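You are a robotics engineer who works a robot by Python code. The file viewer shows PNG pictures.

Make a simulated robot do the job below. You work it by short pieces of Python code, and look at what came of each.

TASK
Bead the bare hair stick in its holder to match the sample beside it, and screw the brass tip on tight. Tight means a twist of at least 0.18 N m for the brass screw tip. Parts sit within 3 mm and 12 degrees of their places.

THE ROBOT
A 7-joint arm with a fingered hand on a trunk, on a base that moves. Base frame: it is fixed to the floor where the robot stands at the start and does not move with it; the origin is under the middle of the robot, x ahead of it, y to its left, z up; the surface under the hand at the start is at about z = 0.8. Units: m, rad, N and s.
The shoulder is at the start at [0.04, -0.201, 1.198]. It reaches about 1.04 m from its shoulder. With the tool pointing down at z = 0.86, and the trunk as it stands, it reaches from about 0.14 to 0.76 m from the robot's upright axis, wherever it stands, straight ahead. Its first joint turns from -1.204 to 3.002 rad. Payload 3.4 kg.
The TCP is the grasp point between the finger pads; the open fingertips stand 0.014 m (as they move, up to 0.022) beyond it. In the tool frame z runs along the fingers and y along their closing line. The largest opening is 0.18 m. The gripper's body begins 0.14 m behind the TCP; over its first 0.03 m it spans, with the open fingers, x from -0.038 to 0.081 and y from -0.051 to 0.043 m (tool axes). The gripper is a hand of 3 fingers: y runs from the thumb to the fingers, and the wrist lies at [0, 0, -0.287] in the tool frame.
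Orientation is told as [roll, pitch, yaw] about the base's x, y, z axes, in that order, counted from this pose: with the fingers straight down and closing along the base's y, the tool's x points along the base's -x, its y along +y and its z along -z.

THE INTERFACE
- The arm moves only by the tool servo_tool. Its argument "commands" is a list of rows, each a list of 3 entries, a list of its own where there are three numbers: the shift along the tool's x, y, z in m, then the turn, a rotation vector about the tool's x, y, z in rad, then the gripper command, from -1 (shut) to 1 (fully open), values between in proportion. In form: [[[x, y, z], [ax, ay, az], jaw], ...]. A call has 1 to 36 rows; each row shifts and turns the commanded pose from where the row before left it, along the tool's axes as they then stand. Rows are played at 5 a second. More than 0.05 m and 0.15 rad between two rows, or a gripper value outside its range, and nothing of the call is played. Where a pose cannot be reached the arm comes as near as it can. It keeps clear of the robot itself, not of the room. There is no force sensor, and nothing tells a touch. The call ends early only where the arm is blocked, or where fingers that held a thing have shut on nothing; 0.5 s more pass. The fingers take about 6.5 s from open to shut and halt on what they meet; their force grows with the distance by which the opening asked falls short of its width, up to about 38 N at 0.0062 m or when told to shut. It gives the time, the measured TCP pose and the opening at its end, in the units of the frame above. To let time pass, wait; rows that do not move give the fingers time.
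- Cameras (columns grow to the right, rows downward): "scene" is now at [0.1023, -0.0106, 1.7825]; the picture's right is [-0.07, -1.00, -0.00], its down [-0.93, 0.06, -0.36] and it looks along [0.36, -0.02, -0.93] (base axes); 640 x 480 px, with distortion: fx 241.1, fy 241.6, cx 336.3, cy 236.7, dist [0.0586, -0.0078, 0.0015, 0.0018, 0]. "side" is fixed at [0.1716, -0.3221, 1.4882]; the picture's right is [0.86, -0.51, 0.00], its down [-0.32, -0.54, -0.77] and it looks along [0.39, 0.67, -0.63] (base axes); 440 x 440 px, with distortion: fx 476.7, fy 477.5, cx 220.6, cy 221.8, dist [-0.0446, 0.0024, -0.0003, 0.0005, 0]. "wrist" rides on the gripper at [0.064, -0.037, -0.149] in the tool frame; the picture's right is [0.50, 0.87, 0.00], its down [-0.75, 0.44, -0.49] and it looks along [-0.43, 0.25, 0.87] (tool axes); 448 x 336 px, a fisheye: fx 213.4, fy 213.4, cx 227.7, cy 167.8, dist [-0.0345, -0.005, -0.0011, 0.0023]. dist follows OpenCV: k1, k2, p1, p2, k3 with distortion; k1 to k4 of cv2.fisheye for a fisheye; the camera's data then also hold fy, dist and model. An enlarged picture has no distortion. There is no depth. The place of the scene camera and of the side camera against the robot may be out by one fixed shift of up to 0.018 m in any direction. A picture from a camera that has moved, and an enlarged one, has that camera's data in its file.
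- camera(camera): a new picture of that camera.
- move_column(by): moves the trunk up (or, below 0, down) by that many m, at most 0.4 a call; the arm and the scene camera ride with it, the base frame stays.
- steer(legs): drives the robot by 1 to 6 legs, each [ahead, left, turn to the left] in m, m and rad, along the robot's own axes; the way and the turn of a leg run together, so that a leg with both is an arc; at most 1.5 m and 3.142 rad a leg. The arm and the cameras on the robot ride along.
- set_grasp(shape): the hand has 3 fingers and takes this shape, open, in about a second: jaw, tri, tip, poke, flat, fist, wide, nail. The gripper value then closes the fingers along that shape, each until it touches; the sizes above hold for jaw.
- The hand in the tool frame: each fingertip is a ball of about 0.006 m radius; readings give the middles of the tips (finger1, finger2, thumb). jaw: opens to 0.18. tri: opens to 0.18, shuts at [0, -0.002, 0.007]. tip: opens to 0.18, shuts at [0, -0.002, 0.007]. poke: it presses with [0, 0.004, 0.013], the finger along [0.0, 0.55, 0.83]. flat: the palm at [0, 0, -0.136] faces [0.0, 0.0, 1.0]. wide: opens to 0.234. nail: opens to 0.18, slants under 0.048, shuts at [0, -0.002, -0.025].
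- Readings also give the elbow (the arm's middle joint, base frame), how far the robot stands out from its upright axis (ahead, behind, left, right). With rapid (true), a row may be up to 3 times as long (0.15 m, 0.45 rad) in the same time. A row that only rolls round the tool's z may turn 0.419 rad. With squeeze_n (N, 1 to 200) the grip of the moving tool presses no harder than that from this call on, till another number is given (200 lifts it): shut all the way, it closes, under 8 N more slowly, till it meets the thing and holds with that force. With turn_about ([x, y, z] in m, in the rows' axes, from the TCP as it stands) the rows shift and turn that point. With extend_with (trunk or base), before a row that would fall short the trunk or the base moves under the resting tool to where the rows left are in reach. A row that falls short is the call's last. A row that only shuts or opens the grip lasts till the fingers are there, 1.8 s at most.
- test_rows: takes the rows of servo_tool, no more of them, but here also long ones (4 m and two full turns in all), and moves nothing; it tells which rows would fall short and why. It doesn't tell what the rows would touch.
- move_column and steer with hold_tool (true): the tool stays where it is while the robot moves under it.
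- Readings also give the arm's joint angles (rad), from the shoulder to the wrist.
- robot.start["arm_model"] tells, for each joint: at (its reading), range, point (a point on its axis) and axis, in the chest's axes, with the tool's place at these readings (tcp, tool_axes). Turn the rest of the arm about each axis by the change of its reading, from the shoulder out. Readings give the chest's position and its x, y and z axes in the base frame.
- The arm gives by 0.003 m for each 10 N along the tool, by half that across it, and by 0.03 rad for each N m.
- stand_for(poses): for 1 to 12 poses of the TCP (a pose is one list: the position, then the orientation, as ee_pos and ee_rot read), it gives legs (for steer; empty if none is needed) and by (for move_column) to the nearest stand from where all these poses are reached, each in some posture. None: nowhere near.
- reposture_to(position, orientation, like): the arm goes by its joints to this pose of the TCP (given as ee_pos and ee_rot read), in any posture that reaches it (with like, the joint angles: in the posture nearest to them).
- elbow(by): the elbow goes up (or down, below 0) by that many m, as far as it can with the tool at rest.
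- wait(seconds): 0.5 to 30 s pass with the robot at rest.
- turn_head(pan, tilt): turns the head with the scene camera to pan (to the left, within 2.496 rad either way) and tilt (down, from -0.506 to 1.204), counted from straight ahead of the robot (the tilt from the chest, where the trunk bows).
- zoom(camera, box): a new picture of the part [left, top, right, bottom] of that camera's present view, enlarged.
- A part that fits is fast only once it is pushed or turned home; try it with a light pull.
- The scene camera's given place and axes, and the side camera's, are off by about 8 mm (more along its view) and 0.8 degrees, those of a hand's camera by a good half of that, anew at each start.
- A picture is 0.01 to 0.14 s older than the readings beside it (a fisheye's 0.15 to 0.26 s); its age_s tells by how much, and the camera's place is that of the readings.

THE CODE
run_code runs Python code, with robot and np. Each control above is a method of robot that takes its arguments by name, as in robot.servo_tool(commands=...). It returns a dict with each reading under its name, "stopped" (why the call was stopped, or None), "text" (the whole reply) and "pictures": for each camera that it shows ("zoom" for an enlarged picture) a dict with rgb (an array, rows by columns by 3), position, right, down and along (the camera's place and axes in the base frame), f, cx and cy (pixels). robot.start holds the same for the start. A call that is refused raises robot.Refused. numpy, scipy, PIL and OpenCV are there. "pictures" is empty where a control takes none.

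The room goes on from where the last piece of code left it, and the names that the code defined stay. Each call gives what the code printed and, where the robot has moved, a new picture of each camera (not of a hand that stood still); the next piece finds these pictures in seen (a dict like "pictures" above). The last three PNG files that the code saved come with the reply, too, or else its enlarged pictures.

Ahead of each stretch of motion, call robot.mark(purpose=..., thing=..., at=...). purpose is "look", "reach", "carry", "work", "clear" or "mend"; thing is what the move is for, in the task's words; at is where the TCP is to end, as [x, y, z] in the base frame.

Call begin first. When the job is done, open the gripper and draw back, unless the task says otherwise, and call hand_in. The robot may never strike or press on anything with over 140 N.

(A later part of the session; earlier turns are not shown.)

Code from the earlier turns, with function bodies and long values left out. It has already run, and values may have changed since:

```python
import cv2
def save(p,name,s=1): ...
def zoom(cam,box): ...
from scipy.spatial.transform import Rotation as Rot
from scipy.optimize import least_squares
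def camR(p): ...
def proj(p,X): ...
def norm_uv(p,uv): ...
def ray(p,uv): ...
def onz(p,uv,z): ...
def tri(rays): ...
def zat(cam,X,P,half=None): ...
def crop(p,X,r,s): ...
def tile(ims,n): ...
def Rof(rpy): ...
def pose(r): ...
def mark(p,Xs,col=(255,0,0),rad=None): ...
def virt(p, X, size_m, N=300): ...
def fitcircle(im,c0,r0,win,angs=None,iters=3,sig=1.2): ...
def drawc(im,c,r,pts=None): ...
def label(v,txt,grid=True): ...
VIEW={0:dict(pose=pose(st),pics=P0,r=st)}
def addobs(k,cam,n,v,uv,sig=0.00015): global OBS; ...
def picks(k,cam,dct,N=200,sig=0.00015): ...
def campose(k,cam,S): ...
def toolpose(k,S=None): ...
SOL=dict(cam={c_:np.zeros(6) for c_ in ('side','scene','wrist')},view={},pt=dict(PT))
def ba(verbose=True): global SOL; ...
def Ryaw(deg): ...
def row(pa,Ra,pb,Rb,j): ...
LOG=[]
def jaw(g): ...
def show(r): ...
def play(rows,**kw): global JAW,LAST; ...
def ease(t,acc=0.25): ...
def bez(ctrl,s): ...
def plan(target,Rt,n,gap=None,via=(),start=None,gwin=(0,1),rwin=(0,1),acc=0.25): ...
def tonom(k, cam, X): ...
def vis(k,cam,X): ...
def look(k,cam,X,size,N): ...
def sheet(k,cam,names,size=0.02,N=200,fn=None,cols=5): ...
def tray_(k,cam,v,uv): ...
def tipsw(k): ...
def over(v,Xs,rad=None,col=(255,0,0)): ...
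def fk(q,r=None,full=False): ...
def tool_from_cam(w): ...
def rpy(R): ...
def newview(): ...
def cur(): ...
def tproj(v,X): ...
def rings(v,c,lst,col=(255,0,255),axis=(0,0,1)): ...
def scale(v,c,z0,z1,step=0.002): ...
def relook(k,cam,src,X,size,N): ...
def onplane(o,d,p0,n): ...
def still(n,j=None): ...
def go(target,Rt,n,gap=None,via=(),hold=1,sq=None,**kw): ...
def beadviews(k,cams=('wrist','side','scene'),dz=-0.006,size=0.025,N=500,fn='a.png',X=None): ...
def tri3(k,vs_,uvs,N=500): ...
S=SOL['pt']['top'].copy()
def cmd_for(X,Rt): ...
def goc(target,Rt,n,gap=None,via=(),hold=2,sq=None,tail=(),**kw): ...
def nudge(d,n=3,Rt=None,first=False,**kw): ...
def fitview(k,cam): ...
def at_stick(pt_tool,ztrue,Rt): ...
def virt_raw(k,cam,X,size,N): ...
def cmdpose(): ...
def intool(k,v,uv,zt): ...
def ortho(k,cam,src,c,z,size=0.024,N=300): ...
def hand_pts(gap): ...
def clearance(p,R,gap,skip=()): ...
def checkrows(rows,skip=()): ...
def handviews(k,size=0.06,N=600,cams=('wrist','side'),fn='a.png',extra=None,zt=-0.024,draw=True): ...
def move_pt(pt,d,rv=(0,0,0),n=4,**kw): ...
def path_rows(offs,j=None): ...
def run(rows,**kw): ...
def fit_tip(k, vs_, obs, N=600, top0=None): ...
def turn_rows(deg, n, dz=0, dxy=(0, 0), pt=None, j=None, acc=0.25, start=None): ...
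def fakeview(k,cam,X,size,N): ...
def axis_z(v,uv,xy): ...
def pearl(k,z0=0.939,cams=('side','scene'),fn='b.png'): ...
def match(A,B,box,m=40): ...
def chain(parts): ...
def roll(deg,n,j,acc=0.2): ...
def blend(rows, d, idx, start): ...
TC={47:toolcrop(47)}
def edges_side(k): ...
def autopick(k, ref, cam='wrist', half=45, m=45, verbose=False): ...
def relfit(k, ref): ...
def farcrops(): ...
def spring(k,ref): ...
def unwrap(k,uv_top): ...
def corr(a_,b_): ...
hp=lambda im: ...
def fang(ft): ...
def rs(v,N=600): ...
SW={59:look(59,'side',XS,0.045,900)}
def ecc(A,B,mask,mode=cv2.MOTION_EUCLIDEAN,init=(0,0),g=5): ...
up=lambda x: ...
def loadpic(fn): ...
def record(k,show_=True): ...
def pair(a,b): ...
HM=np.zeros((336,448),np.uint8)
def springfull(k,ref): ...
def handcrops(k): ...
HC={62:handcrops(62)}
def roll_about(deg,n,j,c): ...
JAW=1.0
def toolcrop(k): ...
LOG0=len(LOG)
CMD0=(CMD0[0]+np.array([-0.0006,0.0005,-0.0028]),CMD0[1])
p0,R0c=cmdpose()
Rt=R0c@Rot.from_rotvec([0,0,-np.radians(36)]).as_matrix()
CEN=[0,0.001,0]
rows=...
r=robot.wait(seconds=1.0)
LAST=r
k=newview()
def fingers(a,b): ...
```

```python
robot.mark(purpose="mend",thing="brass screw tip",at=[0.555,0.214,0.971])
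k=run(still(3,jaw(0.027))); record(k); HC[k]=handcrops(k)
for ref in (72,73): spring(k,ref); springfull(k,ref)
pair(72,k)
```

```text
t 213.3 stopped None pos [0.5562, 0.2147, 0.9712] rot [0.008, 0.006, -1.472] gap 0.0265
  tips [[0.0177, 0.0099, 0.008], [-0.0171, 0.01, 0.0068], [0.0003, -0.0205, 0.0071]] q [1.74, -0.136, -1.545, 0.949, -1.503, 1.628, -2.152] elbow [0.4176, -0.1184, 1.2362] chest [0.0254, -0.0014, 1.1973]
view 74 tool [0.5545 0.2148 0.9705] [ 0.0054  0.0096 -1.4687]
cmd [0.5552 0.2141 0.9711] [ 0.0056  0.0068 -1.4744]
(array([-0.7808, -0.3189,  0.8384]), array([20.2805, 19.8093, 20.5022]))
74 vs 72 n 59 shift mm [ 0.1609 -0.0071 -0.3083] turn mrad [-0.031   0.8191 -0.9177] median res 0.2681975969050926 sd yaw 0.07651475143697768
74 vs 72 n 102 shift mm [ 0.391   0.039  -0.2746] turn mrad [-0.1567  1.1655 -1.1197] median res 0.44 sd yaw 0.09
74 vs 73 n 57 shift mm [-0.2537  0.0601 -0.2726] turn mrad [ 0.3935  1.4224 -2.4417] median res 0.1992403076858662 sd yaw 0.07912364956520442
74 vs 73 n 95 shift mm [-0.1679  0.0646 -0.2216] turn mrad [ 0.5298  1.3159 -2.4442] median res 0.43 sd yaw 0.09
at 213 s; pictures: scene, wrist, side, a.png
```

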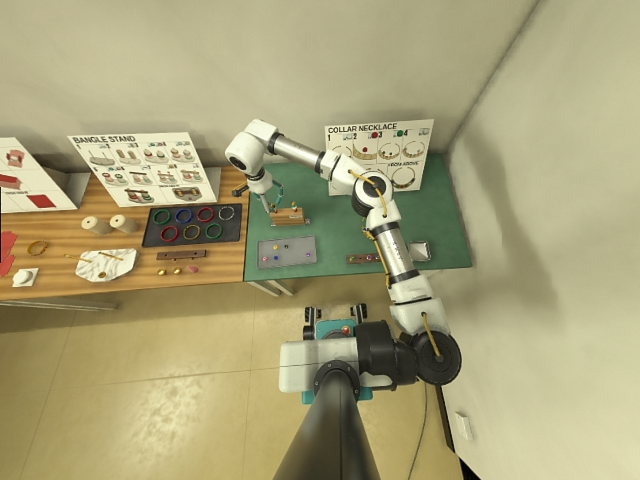

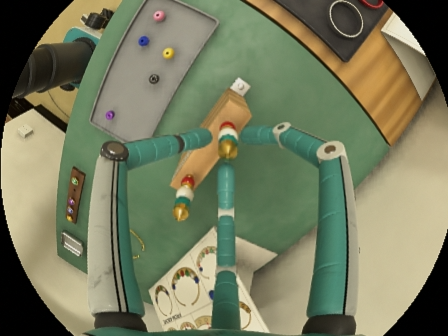

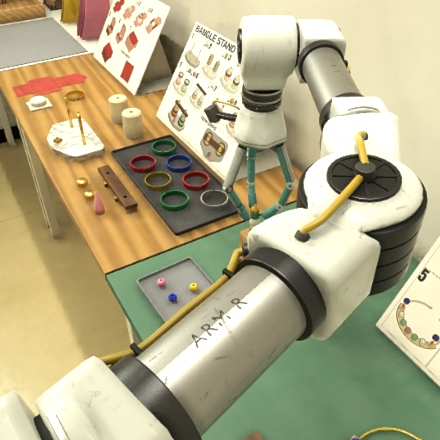

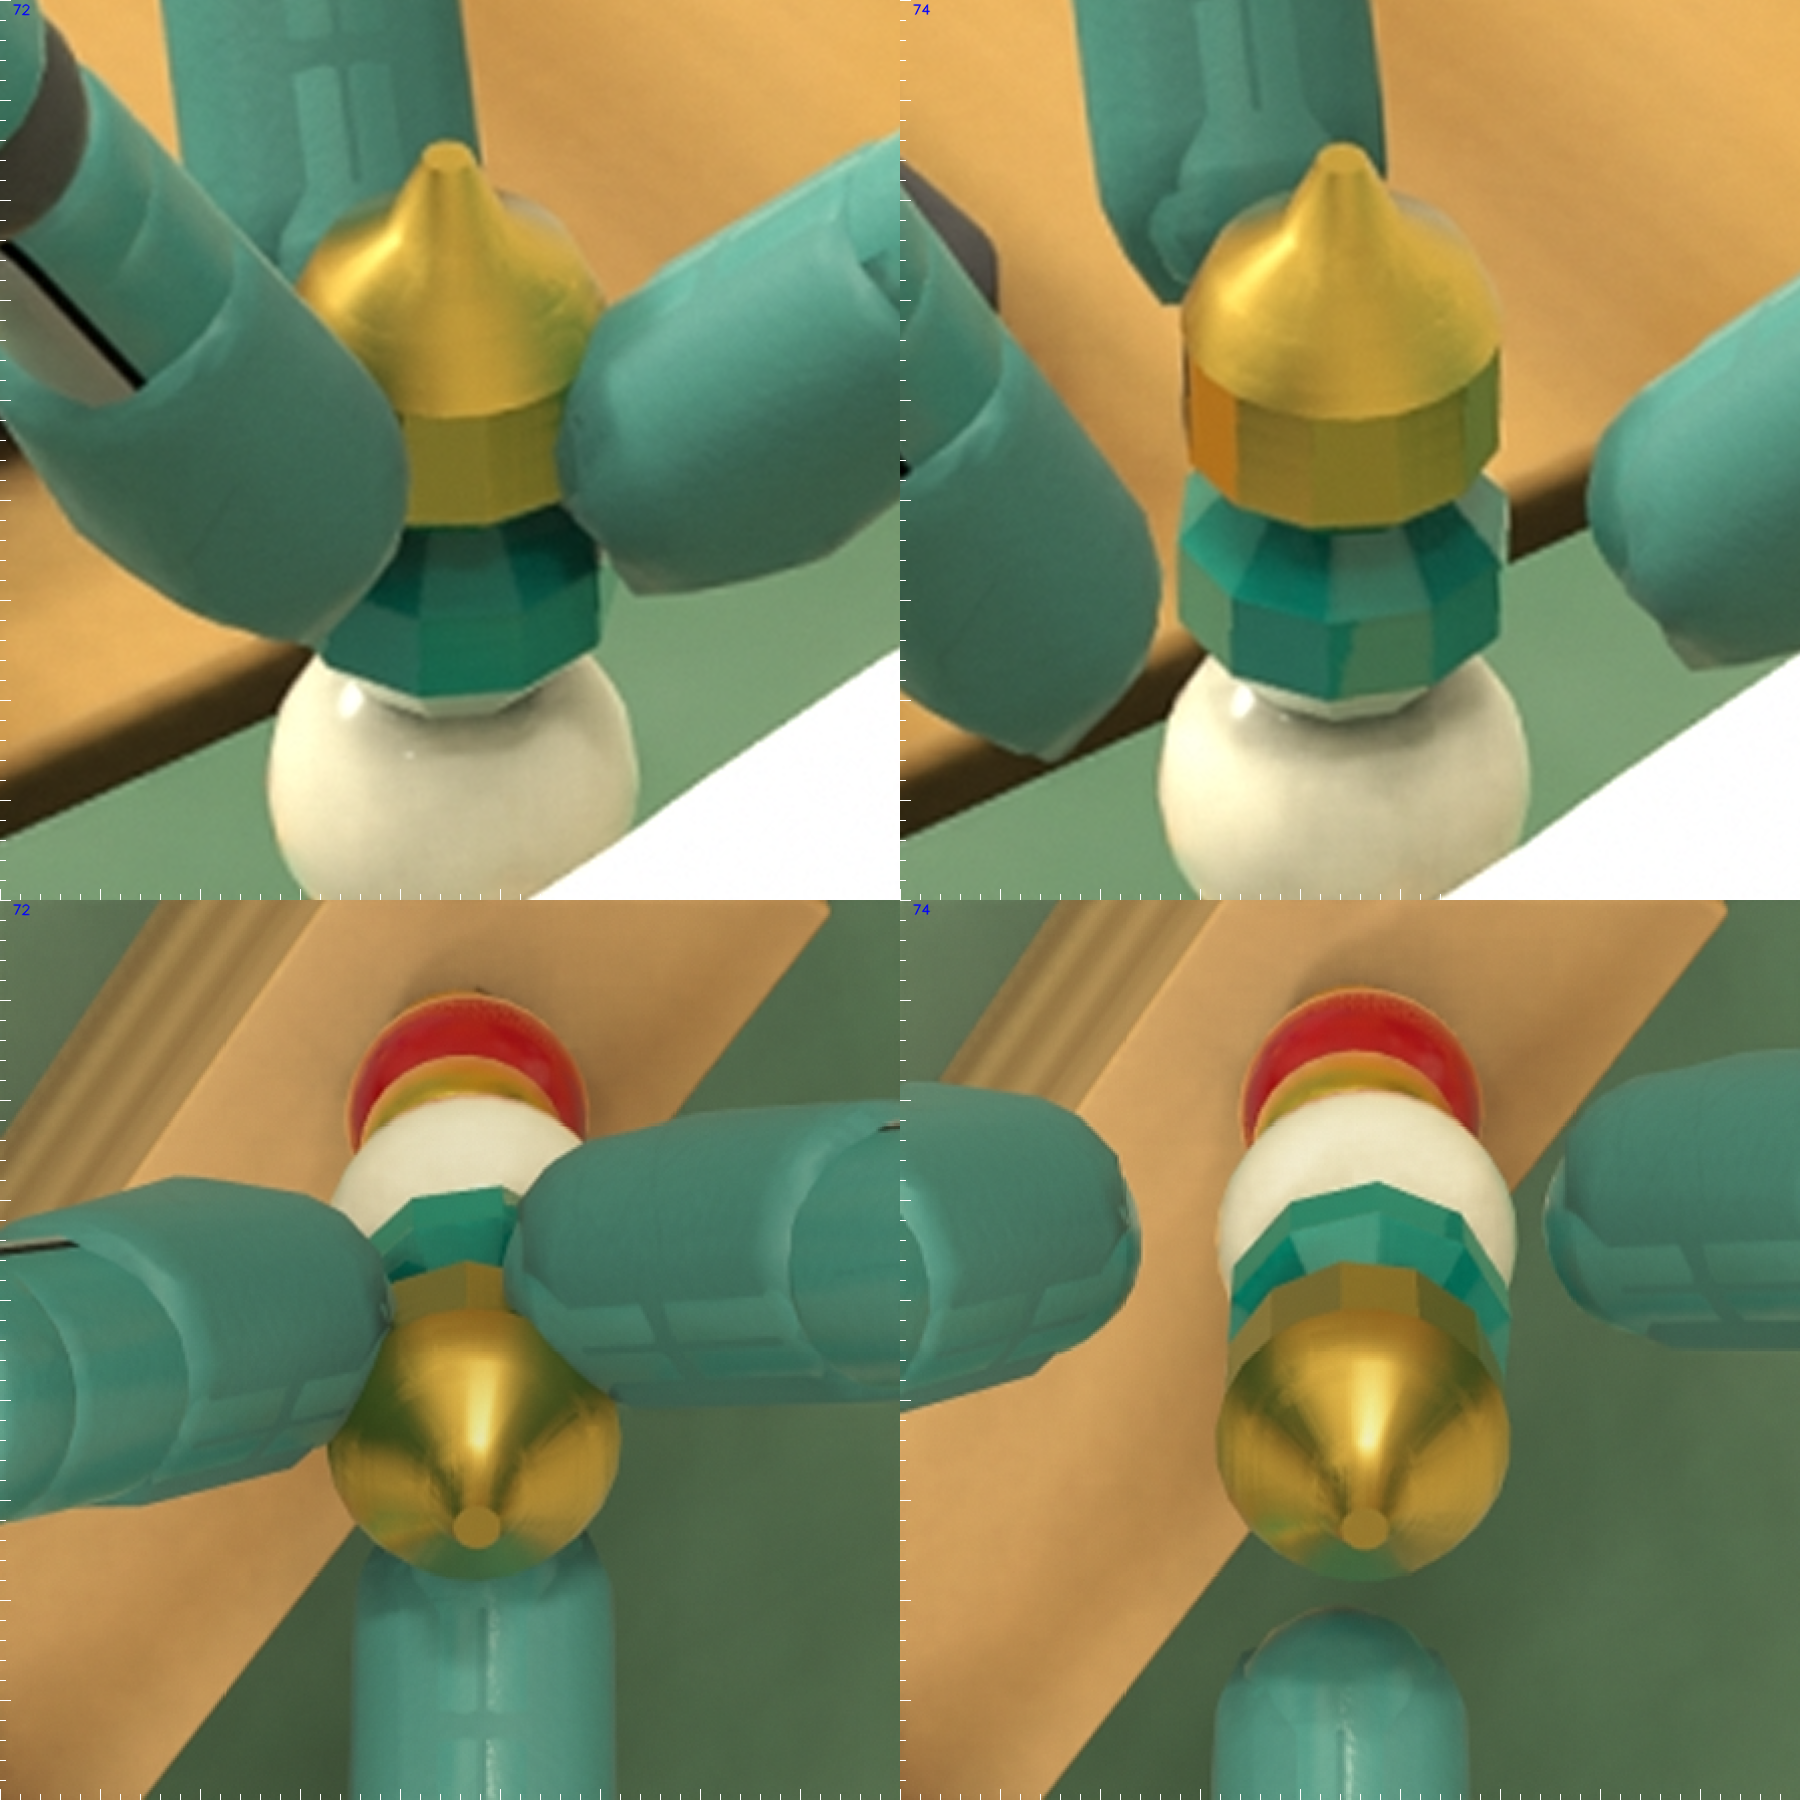

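```python
def handmask(k):
    m=np.zeros((336,448),np.uint8); cv2.circle(m,(228,168),205,255,-1); m[:8]=0; m[300:]=0
    if VIEW[k]['r']['shape']=='nail': return HM
    for a_,b_,w_ in (((115,152),(228,140),48),((115,152),(115,335),76),((228,140),(278,132),48),((278,132),(330,152),50),((328,152),(335,335),72),((228,125),(228,335),50)): cv2.line(m,a_,b_,0,w_)
    return m
def fish(Xc,P):
    th=np.arctan2(np.hypot(Xc[:,0],Xc[:,1]),Xc[:,2]); d=P['dist']; td=th*(1+d[0]*th**2+d[1]*th**4+d[2]*th**6+d[3]*th**8); r=np.hypot(Xc[:,0],Xc[:,1])+1e-12
    return np.c_[P['cx']+P['f']*td*Xc[:,0]/r,P['cy']+P.get('fy',P['f'])*td*Xc[:,1]/r]
def unfish(uv,P):
    x=(uv[:,0]-P['cx'])/P['f']; y=(uv[:,1]-P['cy'])/P.get('fy',P['f']); td=np.hypot(x,y)+1e-12; th=td.copy(); d=P['dist']
    for _ in range(15): th=td/(1+d[0]*th**2+d[1]*th**4+d[2]*th**6+d[3]*th**8)
    return np.c_[np.sin(th)*x/td,np.sin(th)*y/td,np.cos(th)]
def give(k,ref,verbose=True):
    # pose of the hand in view k against (unloaded view ref moved as commanded)
    A,B=VIEW[ref]['pics']['wrist'],VIEW[k]['pics']['wrist']; U=3
    o0,C0=campose(ref,'wrist',SOL); u_,_,v_=np.linalg.svd(C0); C0=u_@v_; c0=toolpose(ref)[0]
    (pa_,Ra_),(pb_,Rb_)=VIEW[ref]['cmd'],VIEW[k]['cmd']; E0=Rb_@Ra_.T; c1=c0+pb_-pa_; o1=c1+E0@(o0-c0); C1=E0@C0
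    ga,gb=[cv2.resize(cv2.cvtColor(x['rgb'],cv2.COLOR_RGB2GRAY),None,fx=U,fy=U,interpolation=cv2.INTER_CUBIC) for x in (A,B)]
    def warp(uv):
        d=unfish((uv+0.5)/U-0.5,A)@C0.T; t=(0.803-o0[2])/np.minimum(d[:,2],-0.05); X=o0+d*t[:,None]; return (fish((X-o1)@C1,B)+0.5)*U-0.5,d,t
    yy,xx=np.mgrid[:336*U,:448*U]; W=warp(np.c_[xx.ravel(),yy.ravel()].astype(float))[0].astype(np.float32).reshape(336*U,448*U,2)
    gw=cv2.remap(gb,W[...,0],W[...,1],cv2.INTER_CUBIC); big=lambda m:cv2.resize(m,None,fx=U,fy=U,interpolation=0)
    m=big(handmask(ref))&cv2.remap(big(handmask(k)),W[...,0],W[...,1],0); gw=np.clip(gw*(ga[m>0].mean()/gw[m>0].mean()),0,255).astype(np.uint8)
    pa=cv2.goodFeaturesToTrack(ga,400,0.015,12,blockSize=11,mask=m); pb,ok,er=cv2.calcOpticalFlowPyrLK(ga,gw,pa,None,winSize=(27,27),maxLevel=2)
    g=(ok[:,0]>0)&(er[:,0]<9); _,d,t=warp(pa[g,0].astype(float)); D=unfish((warp(pb[g,0].astype(float))[0]+0.5)/U-0.5,B)
    X=o0+d*t[:,None]; flat=(X[:,0]>0.27)&(X[:,0]<0.66); Xh=o0+d*((0.93-o0[2])/d[:,2])[:,None]
    keep=~((abs(Xh[:,0]-0.557)<0.025)&(abs(Xh[:,1]-0.214)<0.025)); d,t,D,flat=d[keep],t[keep],D[keep],flat[keep]; sg=np.where(flat,0.04,0.5)
    def res(x):
        E=Rot.from_rotvec(x[3:]).as_matrix(); o=c1+E@(o1-c1)+x[:3]
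        def dirs(s): Xc=(d+(o0-o)*((1+s)/t)[:,None])@(E@C1); return Xc/np.linalg.norm(Xc,axis=1)[:,None]
        e=(dirs(0*t)-D)/0.0004; J=(dirs(0*t+0.01)-dirs(0*t))/0.01/0.0004*sg[:,None]
        s=-(e*J).sum(1)/((J*J).sum(1)+1); return np.r_[(e+J*s[:,None]).ravel(),s,x[:3]/0.001]
    s=least_squares(res,np.zeros(6),x_scale=0.001,loss='soft_l1'); s=least_squares(res,s.x,x_scale=0.001,loss='cauchy')
    if verbose: print(k,'vs',ref,'turned',round(np.degrees(np.linalg.norm(Rot.from_matrix(E0).as_rotvec())),1),'n',len(t),'shift mm',(s.x[:3]*1000).round(2),'turn mrad',(s.x[3:]*1000).round(2),'sd',(np.sqrt(np.linalg.inv(s.jac.T@s.jac)[5,5])*1000).round(2),'twist Nm',round(s.x[5]/0.03,3))
    return s.x
for a_,b_ in ((72,74),(73,74),(62,63),(64,65),(52,60),(42,60),(71,74),(57,60),(58,60),(59,60),(56,60),(65,63)):
    try: give(a_,b_)
    except Exception as e: print(a_,b_,e)
```

```text
72 vs 74 turned 0.0 n 174 shift mm [-0.48  0.02  0.29] turn mrad [-0.15 -1.2   1.02] sd 0.08 twist Nm 0.034
73 vs 74 turned 0.0 n 168 shift mm [-0.12 -0.11  0.18] turn mrad [-0.45 -2.19  2.51] sd 0.09 twist Nm 0.084
62 vs 63 turned 0.0 n 117 shift mm [-1.49 -0.25  0.52] turn mrad [ -1.21 -11.23   6.04] sd 0.14 twist Nm 0.201
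64 vs 65 turned 0.0 n 116 shift mm [-1.45 -0.52  1.53] turn mrad [ 0.44 -7.11  2.46] sd 0.17 twist Nm 0.082
52 vs 60 turned 10.0 n 41 shift mm [0.52 0.42 0.05] turn mrad [-2.8  -0.72 -0.16] sd 0.27 twist Nm -0.005
42 vs 60 turned 10.0 n 45 shift mm [0.88 1.22 0.31] turn mrad [-5.48 -2.86  1.22] sd 0.32 twist Nm 0.041
71 vs 74 turned 22.0 n 64 shift mm [-0.38  0.47  1.47] turn mrad [-1.44  0.9  -2.02] sd 0.22 twist Nm -0.067
57 vs 60 turned 23.0 n 18 shift mm [ 2.35 -0.05  1.86] turn mrad [-7.23  4.36  0.14] sd 0.83 twist Nm 0.005
58 vs 60 turned 10.0 n 68 shift mm [ 0.99 -0.21 -0.88] turn mrad [-1.44 -0.23  7.89] sd 0.21 twist Nm 0.263
59 vs 60 turned 0.0 n 117 shift mm [ 0.91  0.   -0.5 ] turn mrad [-0.48  1.34 11.27] sd 0.11 twist Nm 0.376
56 vs 60 turned 43.0 n 17 shift mm [ 2.14 -0.18 -0.16] turn mrad [-0.62  4.04 -5.28] sd 2.23 twist Nm -0.176
65 vs 63 turned 46.0 n 20 shift mm [-1.25 -0.08 -0.49] turn mrad [-3.46 -1.24 -0.81] sd 1.7 twist Nm -0.027
at 213 s; pictures: none, as the robot has not moved
```

```python
r1=roll_about(-24,4,JAW,[0.0004,0.0009,0])
for x in r1: x[0]=list(map(float,np.array(x[0])+np.array([0.0004,0.0003,-0.0007])/4))
CEN=[0,0.0019,0]
rows=r1+still(1,JAW)+still(1,-1)+[[[0,-0.0013,0.0007],[0,0,0],-1]]+roll_about(15,4,-1,CEN)+still(4,-1)
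print([round(float(np.linalg.norm(x[1])),3) for x in rows])
robot.mark(purpose="work",thing="brass screw tip",at=[0.5545,0.214,0.971])
k=run(rows,squeeze_n=200); record(k); give(k,74); pair(74,k)
```

```text
[0.079, 0.131, 0.131, 0.079, 0.0, 0.0, 0.0, 0.049, 0.082, 0.082, 0.049, 0.0, 0.0, 0.0, 0.0]
t 218.2 stopped stopped in row 15: the held thing left the tool; the commanded pose is now the measured one pos [0.5393, 0.2108, 0.9739] rot [-0.012, 0.007, -1.307] gap 0.0002
  tips [[-0.0184, -0.0325, -0.0126], [0.0439, -0.0161, -0.0203], [0.0, 0.0117, -0.0047]] q [1.738, -0.133, -1.541, 0.972, -1.491, 1.646, -2.293] elbow [0.4154, -0.119, 1.2314] chest [0.0213, -0.0043, 1.1969]
view 75 tool [0.5389 0.2126 0.9739] [-0.0113  0.0067 -1.3089]
cmd [0.5543 0.214  0.9711] [ 0.0066  0.0058 -1.3174]
(array([-149.5165, -170.1401,  180.    ]), array([37.3472, 46.7592, 11.7   ]))
75 vs 74 turned 9.0 n 93 shift mm [-13.83  -2.81   1.59] turn mrad [-4.81 15.97  4.52] sd 0.19 twist Nm 0.151
at 218 s; pictures: scene, wrist, side, a.png
```

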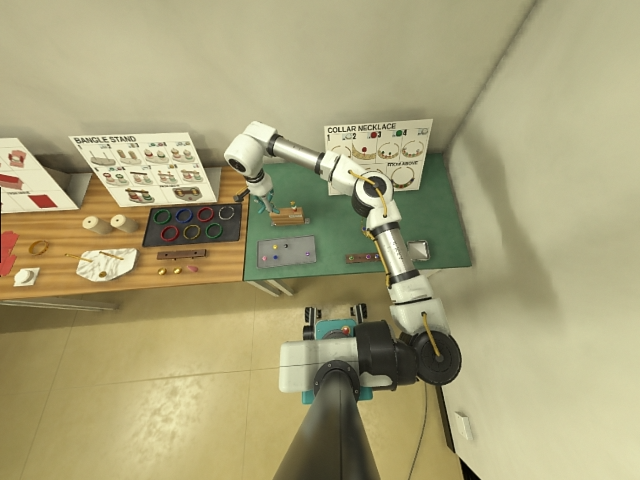

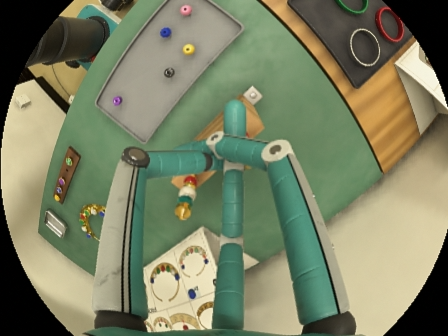

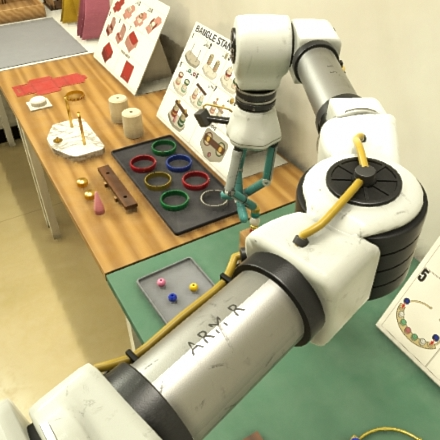

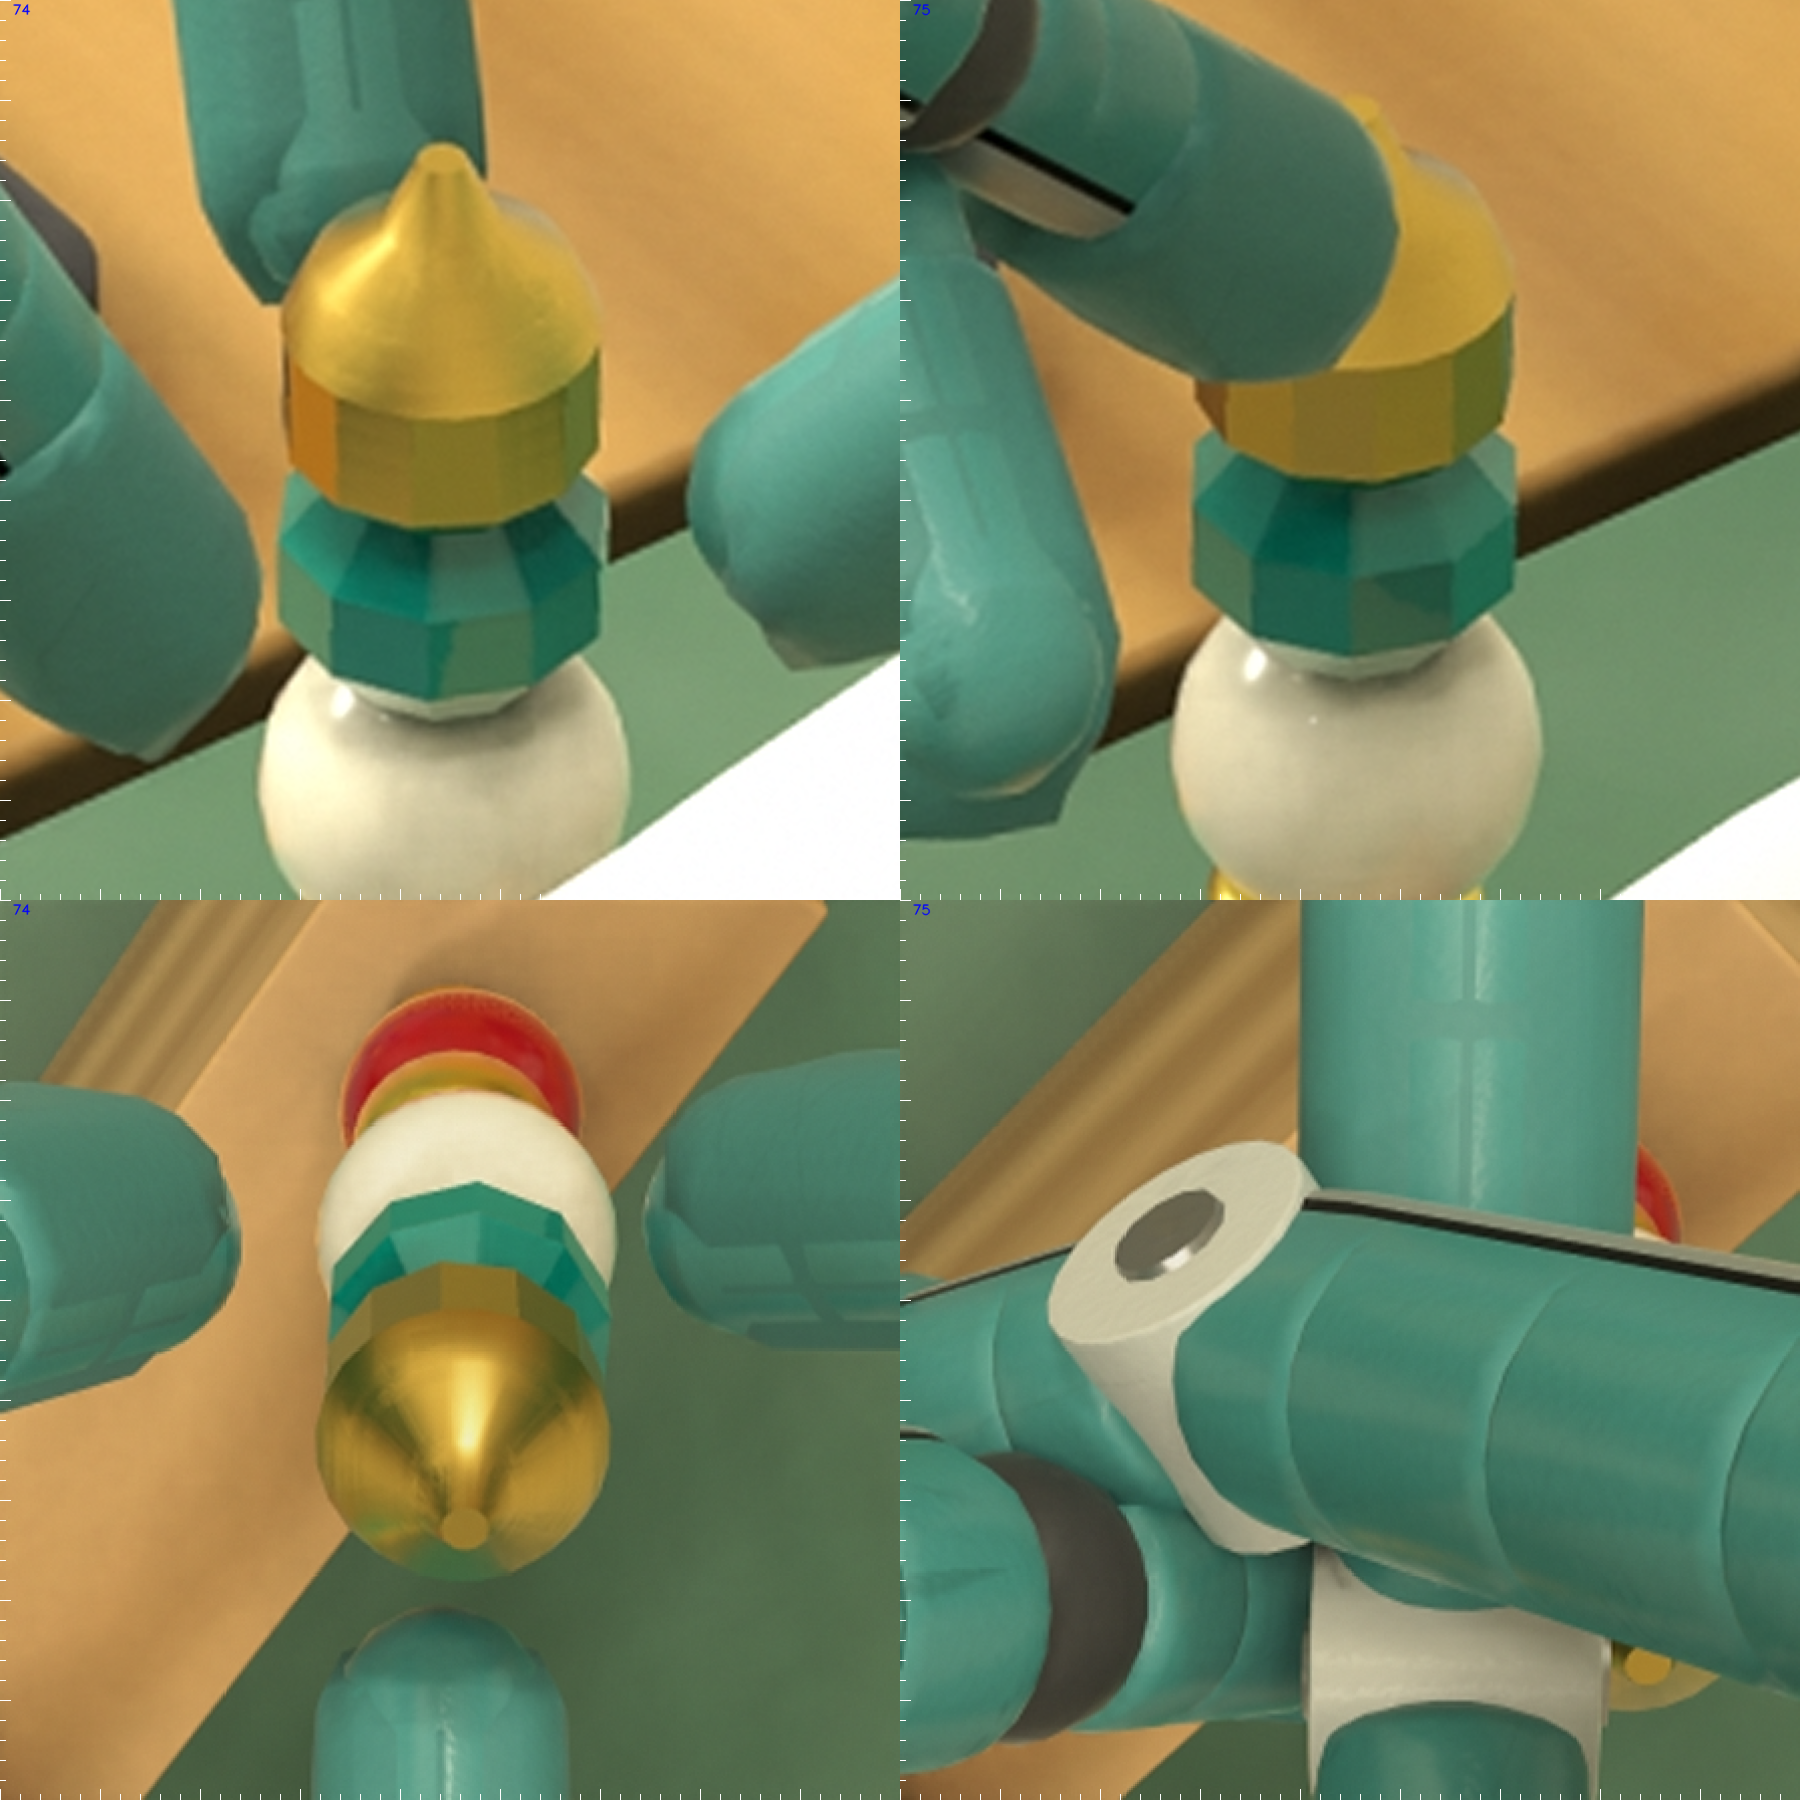

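```python
def resetcmd(k):
    global CMD0,LOG0
    pr,Rr=pose(LAST); pc,Rc=VIEW[k]['pose']
    CMD0=((pr+pc)/2,Rr@Rot.from_rotvec(Rot.from_matrix(Rr.T@Rc).as_rotvec()/2).as_matrix()); LOG0=len(LOG); VIEW[k]['cmd']=cmdpose()
resetcmd(75)
robot.mark(purpose="mend",thing="brass screw tip",at=[0.548,0.213,0.998])
rows=path_rows([(0,0,6),(0,0,15),(1,0,22),(3,0.5,26)],-1)+still(1,-1)+still(2,jaw(0.027))
k=run(rows,squeeze_n=15); resetcmd(k); record(k)
o2=beadviews(k,X=S+[0,-0.04,-0.025],size=0.14,N=700,fn='b.png')
pair(70,k)
```

```text
t 220.3 stopped None pos [0.5526, 0.214, 0.9993] rot [0.0, 0.004, -1.313] gap 0.0257
  tips [[0.0169, 0.0089, 0.0073], [-0.0172, 0.0094, 0.0059], [-0.0007, -0.0202, 0.0069]] q [1.775, -0.141, -1.522, 0.934, -1.48, 1.669, -2.316] elbow [0.4116, -0.1152, 1.248] chest [0.0254, -0.0017, 1.1965]
view 76 tool [0.5519 0.2145 0.9977] [-0.0001  0.0068 -1.311 ]
cmd [0.5421 0.2122 0.9999] [-0.0117  0.0069 -1.308 ]
(array([-2.2275,  1.3429, -1.9847]), array([19.1003, 19.601 , 20.2121]))
at 220 s; pictures: scene, wrist, side, a.png
```

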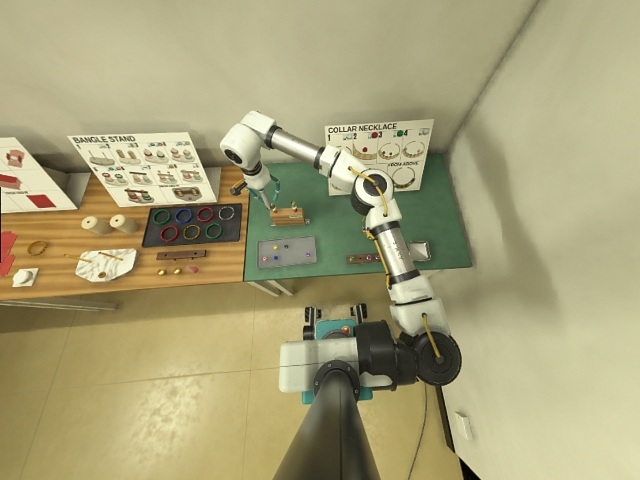

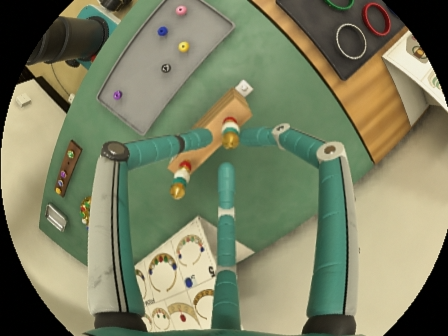

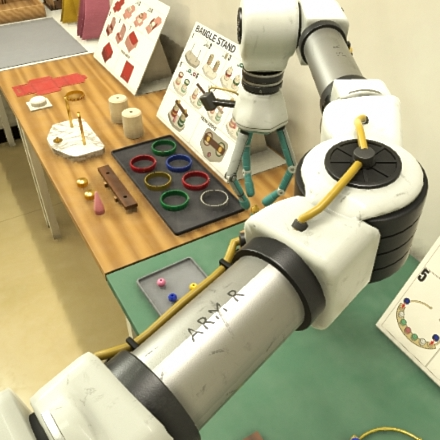

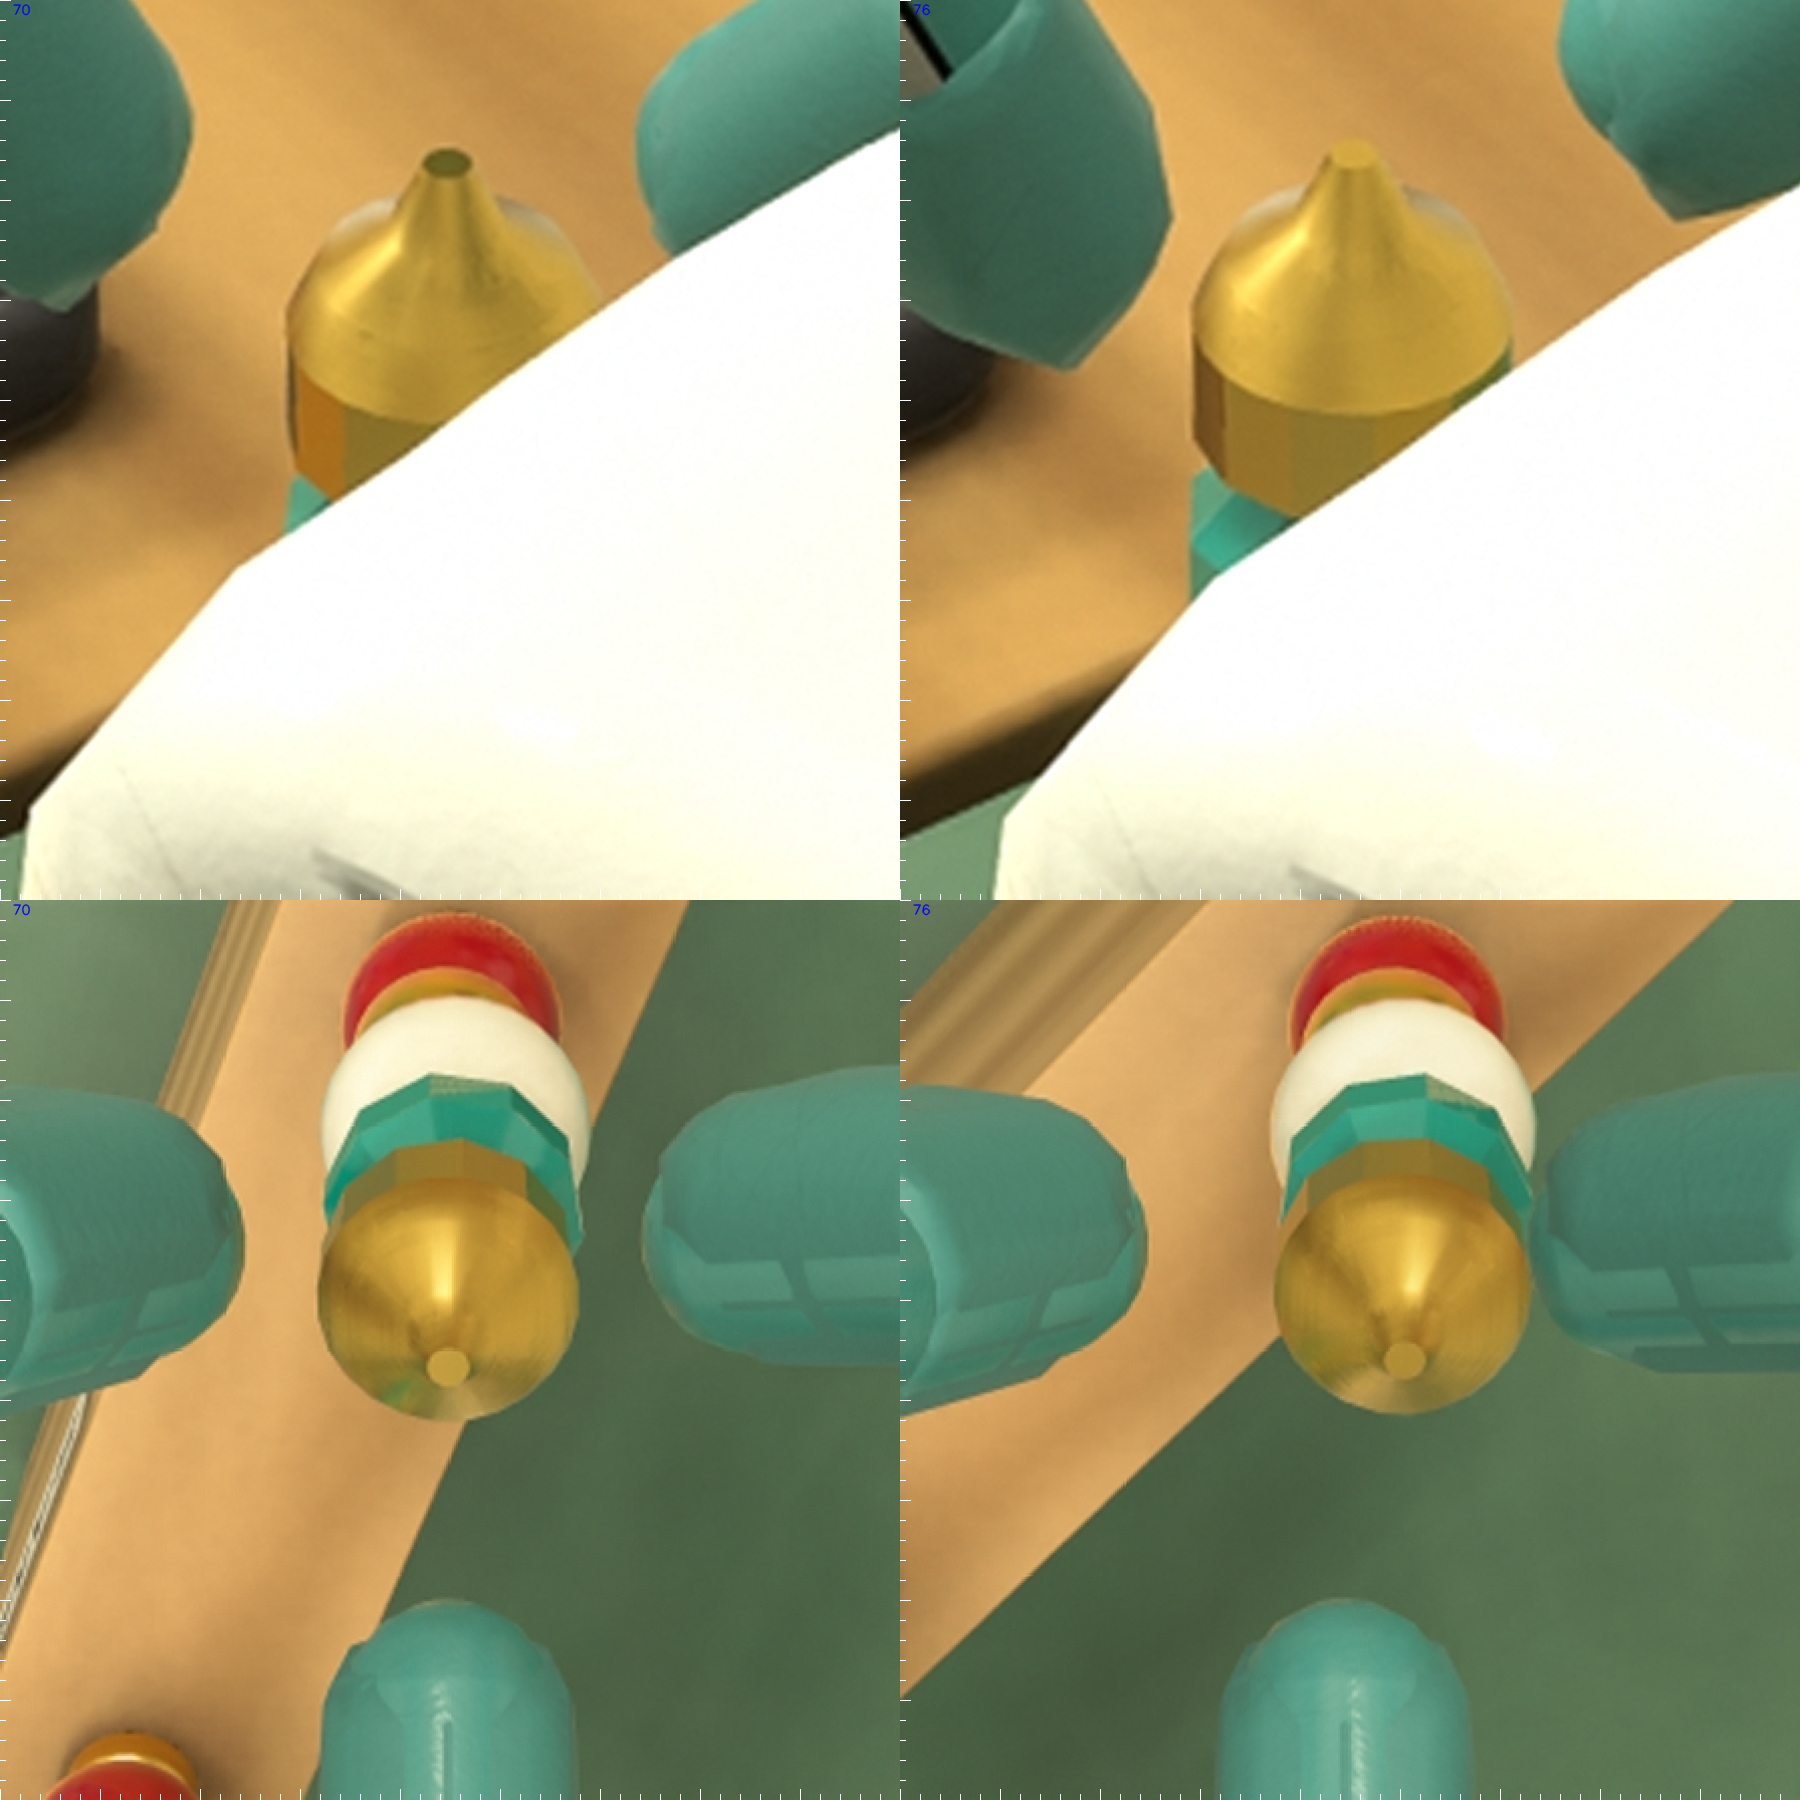

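```python
robot.mark(purpose="reach",thing="brass screw tip",at=[0.5558,0.2146,0.9422])
r=robot.set_grasp(shape='nail'); print(r['text'][:260]); JAW=1.0
def toolcrop(k): return zoom('wrist',[227-37,170-37,227+37,170+37])
rows,_=plan(np.array([0.5558,0.2146,0.9424]),Ryaw(305),15,gap=0.027,start=cmdpose(),acc=0.25,gwin=(0,0.9))
rows+=still(3,rows[-1][2])
print(robot.test_rows(commands=rows)['text'][:100])
if r['stopped'] is None:
    k=run(rows); record(k); pair(63,k)
```

```text
time: 221.2
ee_pos: [0.5526, 0.214, 0.9993]
ee_rot: [0.0, 0.004, -1.313]
finger_gap: 0.1792
shape: nail
fingertips: [[0.0825, 0.0483, 0.0075], [-0.0829, 0.0478, 0.0068], [0.0008, -0.0965, 0.0078]]
joint angles: [1.775, -0.141, -1.522, 0.934, -1.48, 1.669, -2.3
every row is in reach
fingertips at the last pose, as now bent (base frame): [[0.548, 0.309, 0.934],
t 225.1 stopped None pos [0.5576, 0.2129, 0.9416] rot [0.005, -0.004, -0.964] gap 0.0259
  tips [[0.0162, 0.0104, -0.0252], [-0.017, 0.0097, -0.0247], [-0.0004, -0.0196, -0.0247]] q [1.7, -0.14, -1.564, 0.948, -1.531, 1.6, -2.658] elbow [0.419, -0.1127, 1.2183] chest [0.0254, -0.0017, 1.1965]
view 77 tool [0.5556 0.2151 0.9406] [ 0.0036 -0.0012 -0.9639]
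cmd [0.5558 0.2146 0.9424] [ 0.      0.     -0.9599]
(array([ 2.6995,  0.2914, -1.1691]), array([19.251 , 19.5727, 19.6041]))
at 225 s; pictures: scene, wrist, side, a.png
```

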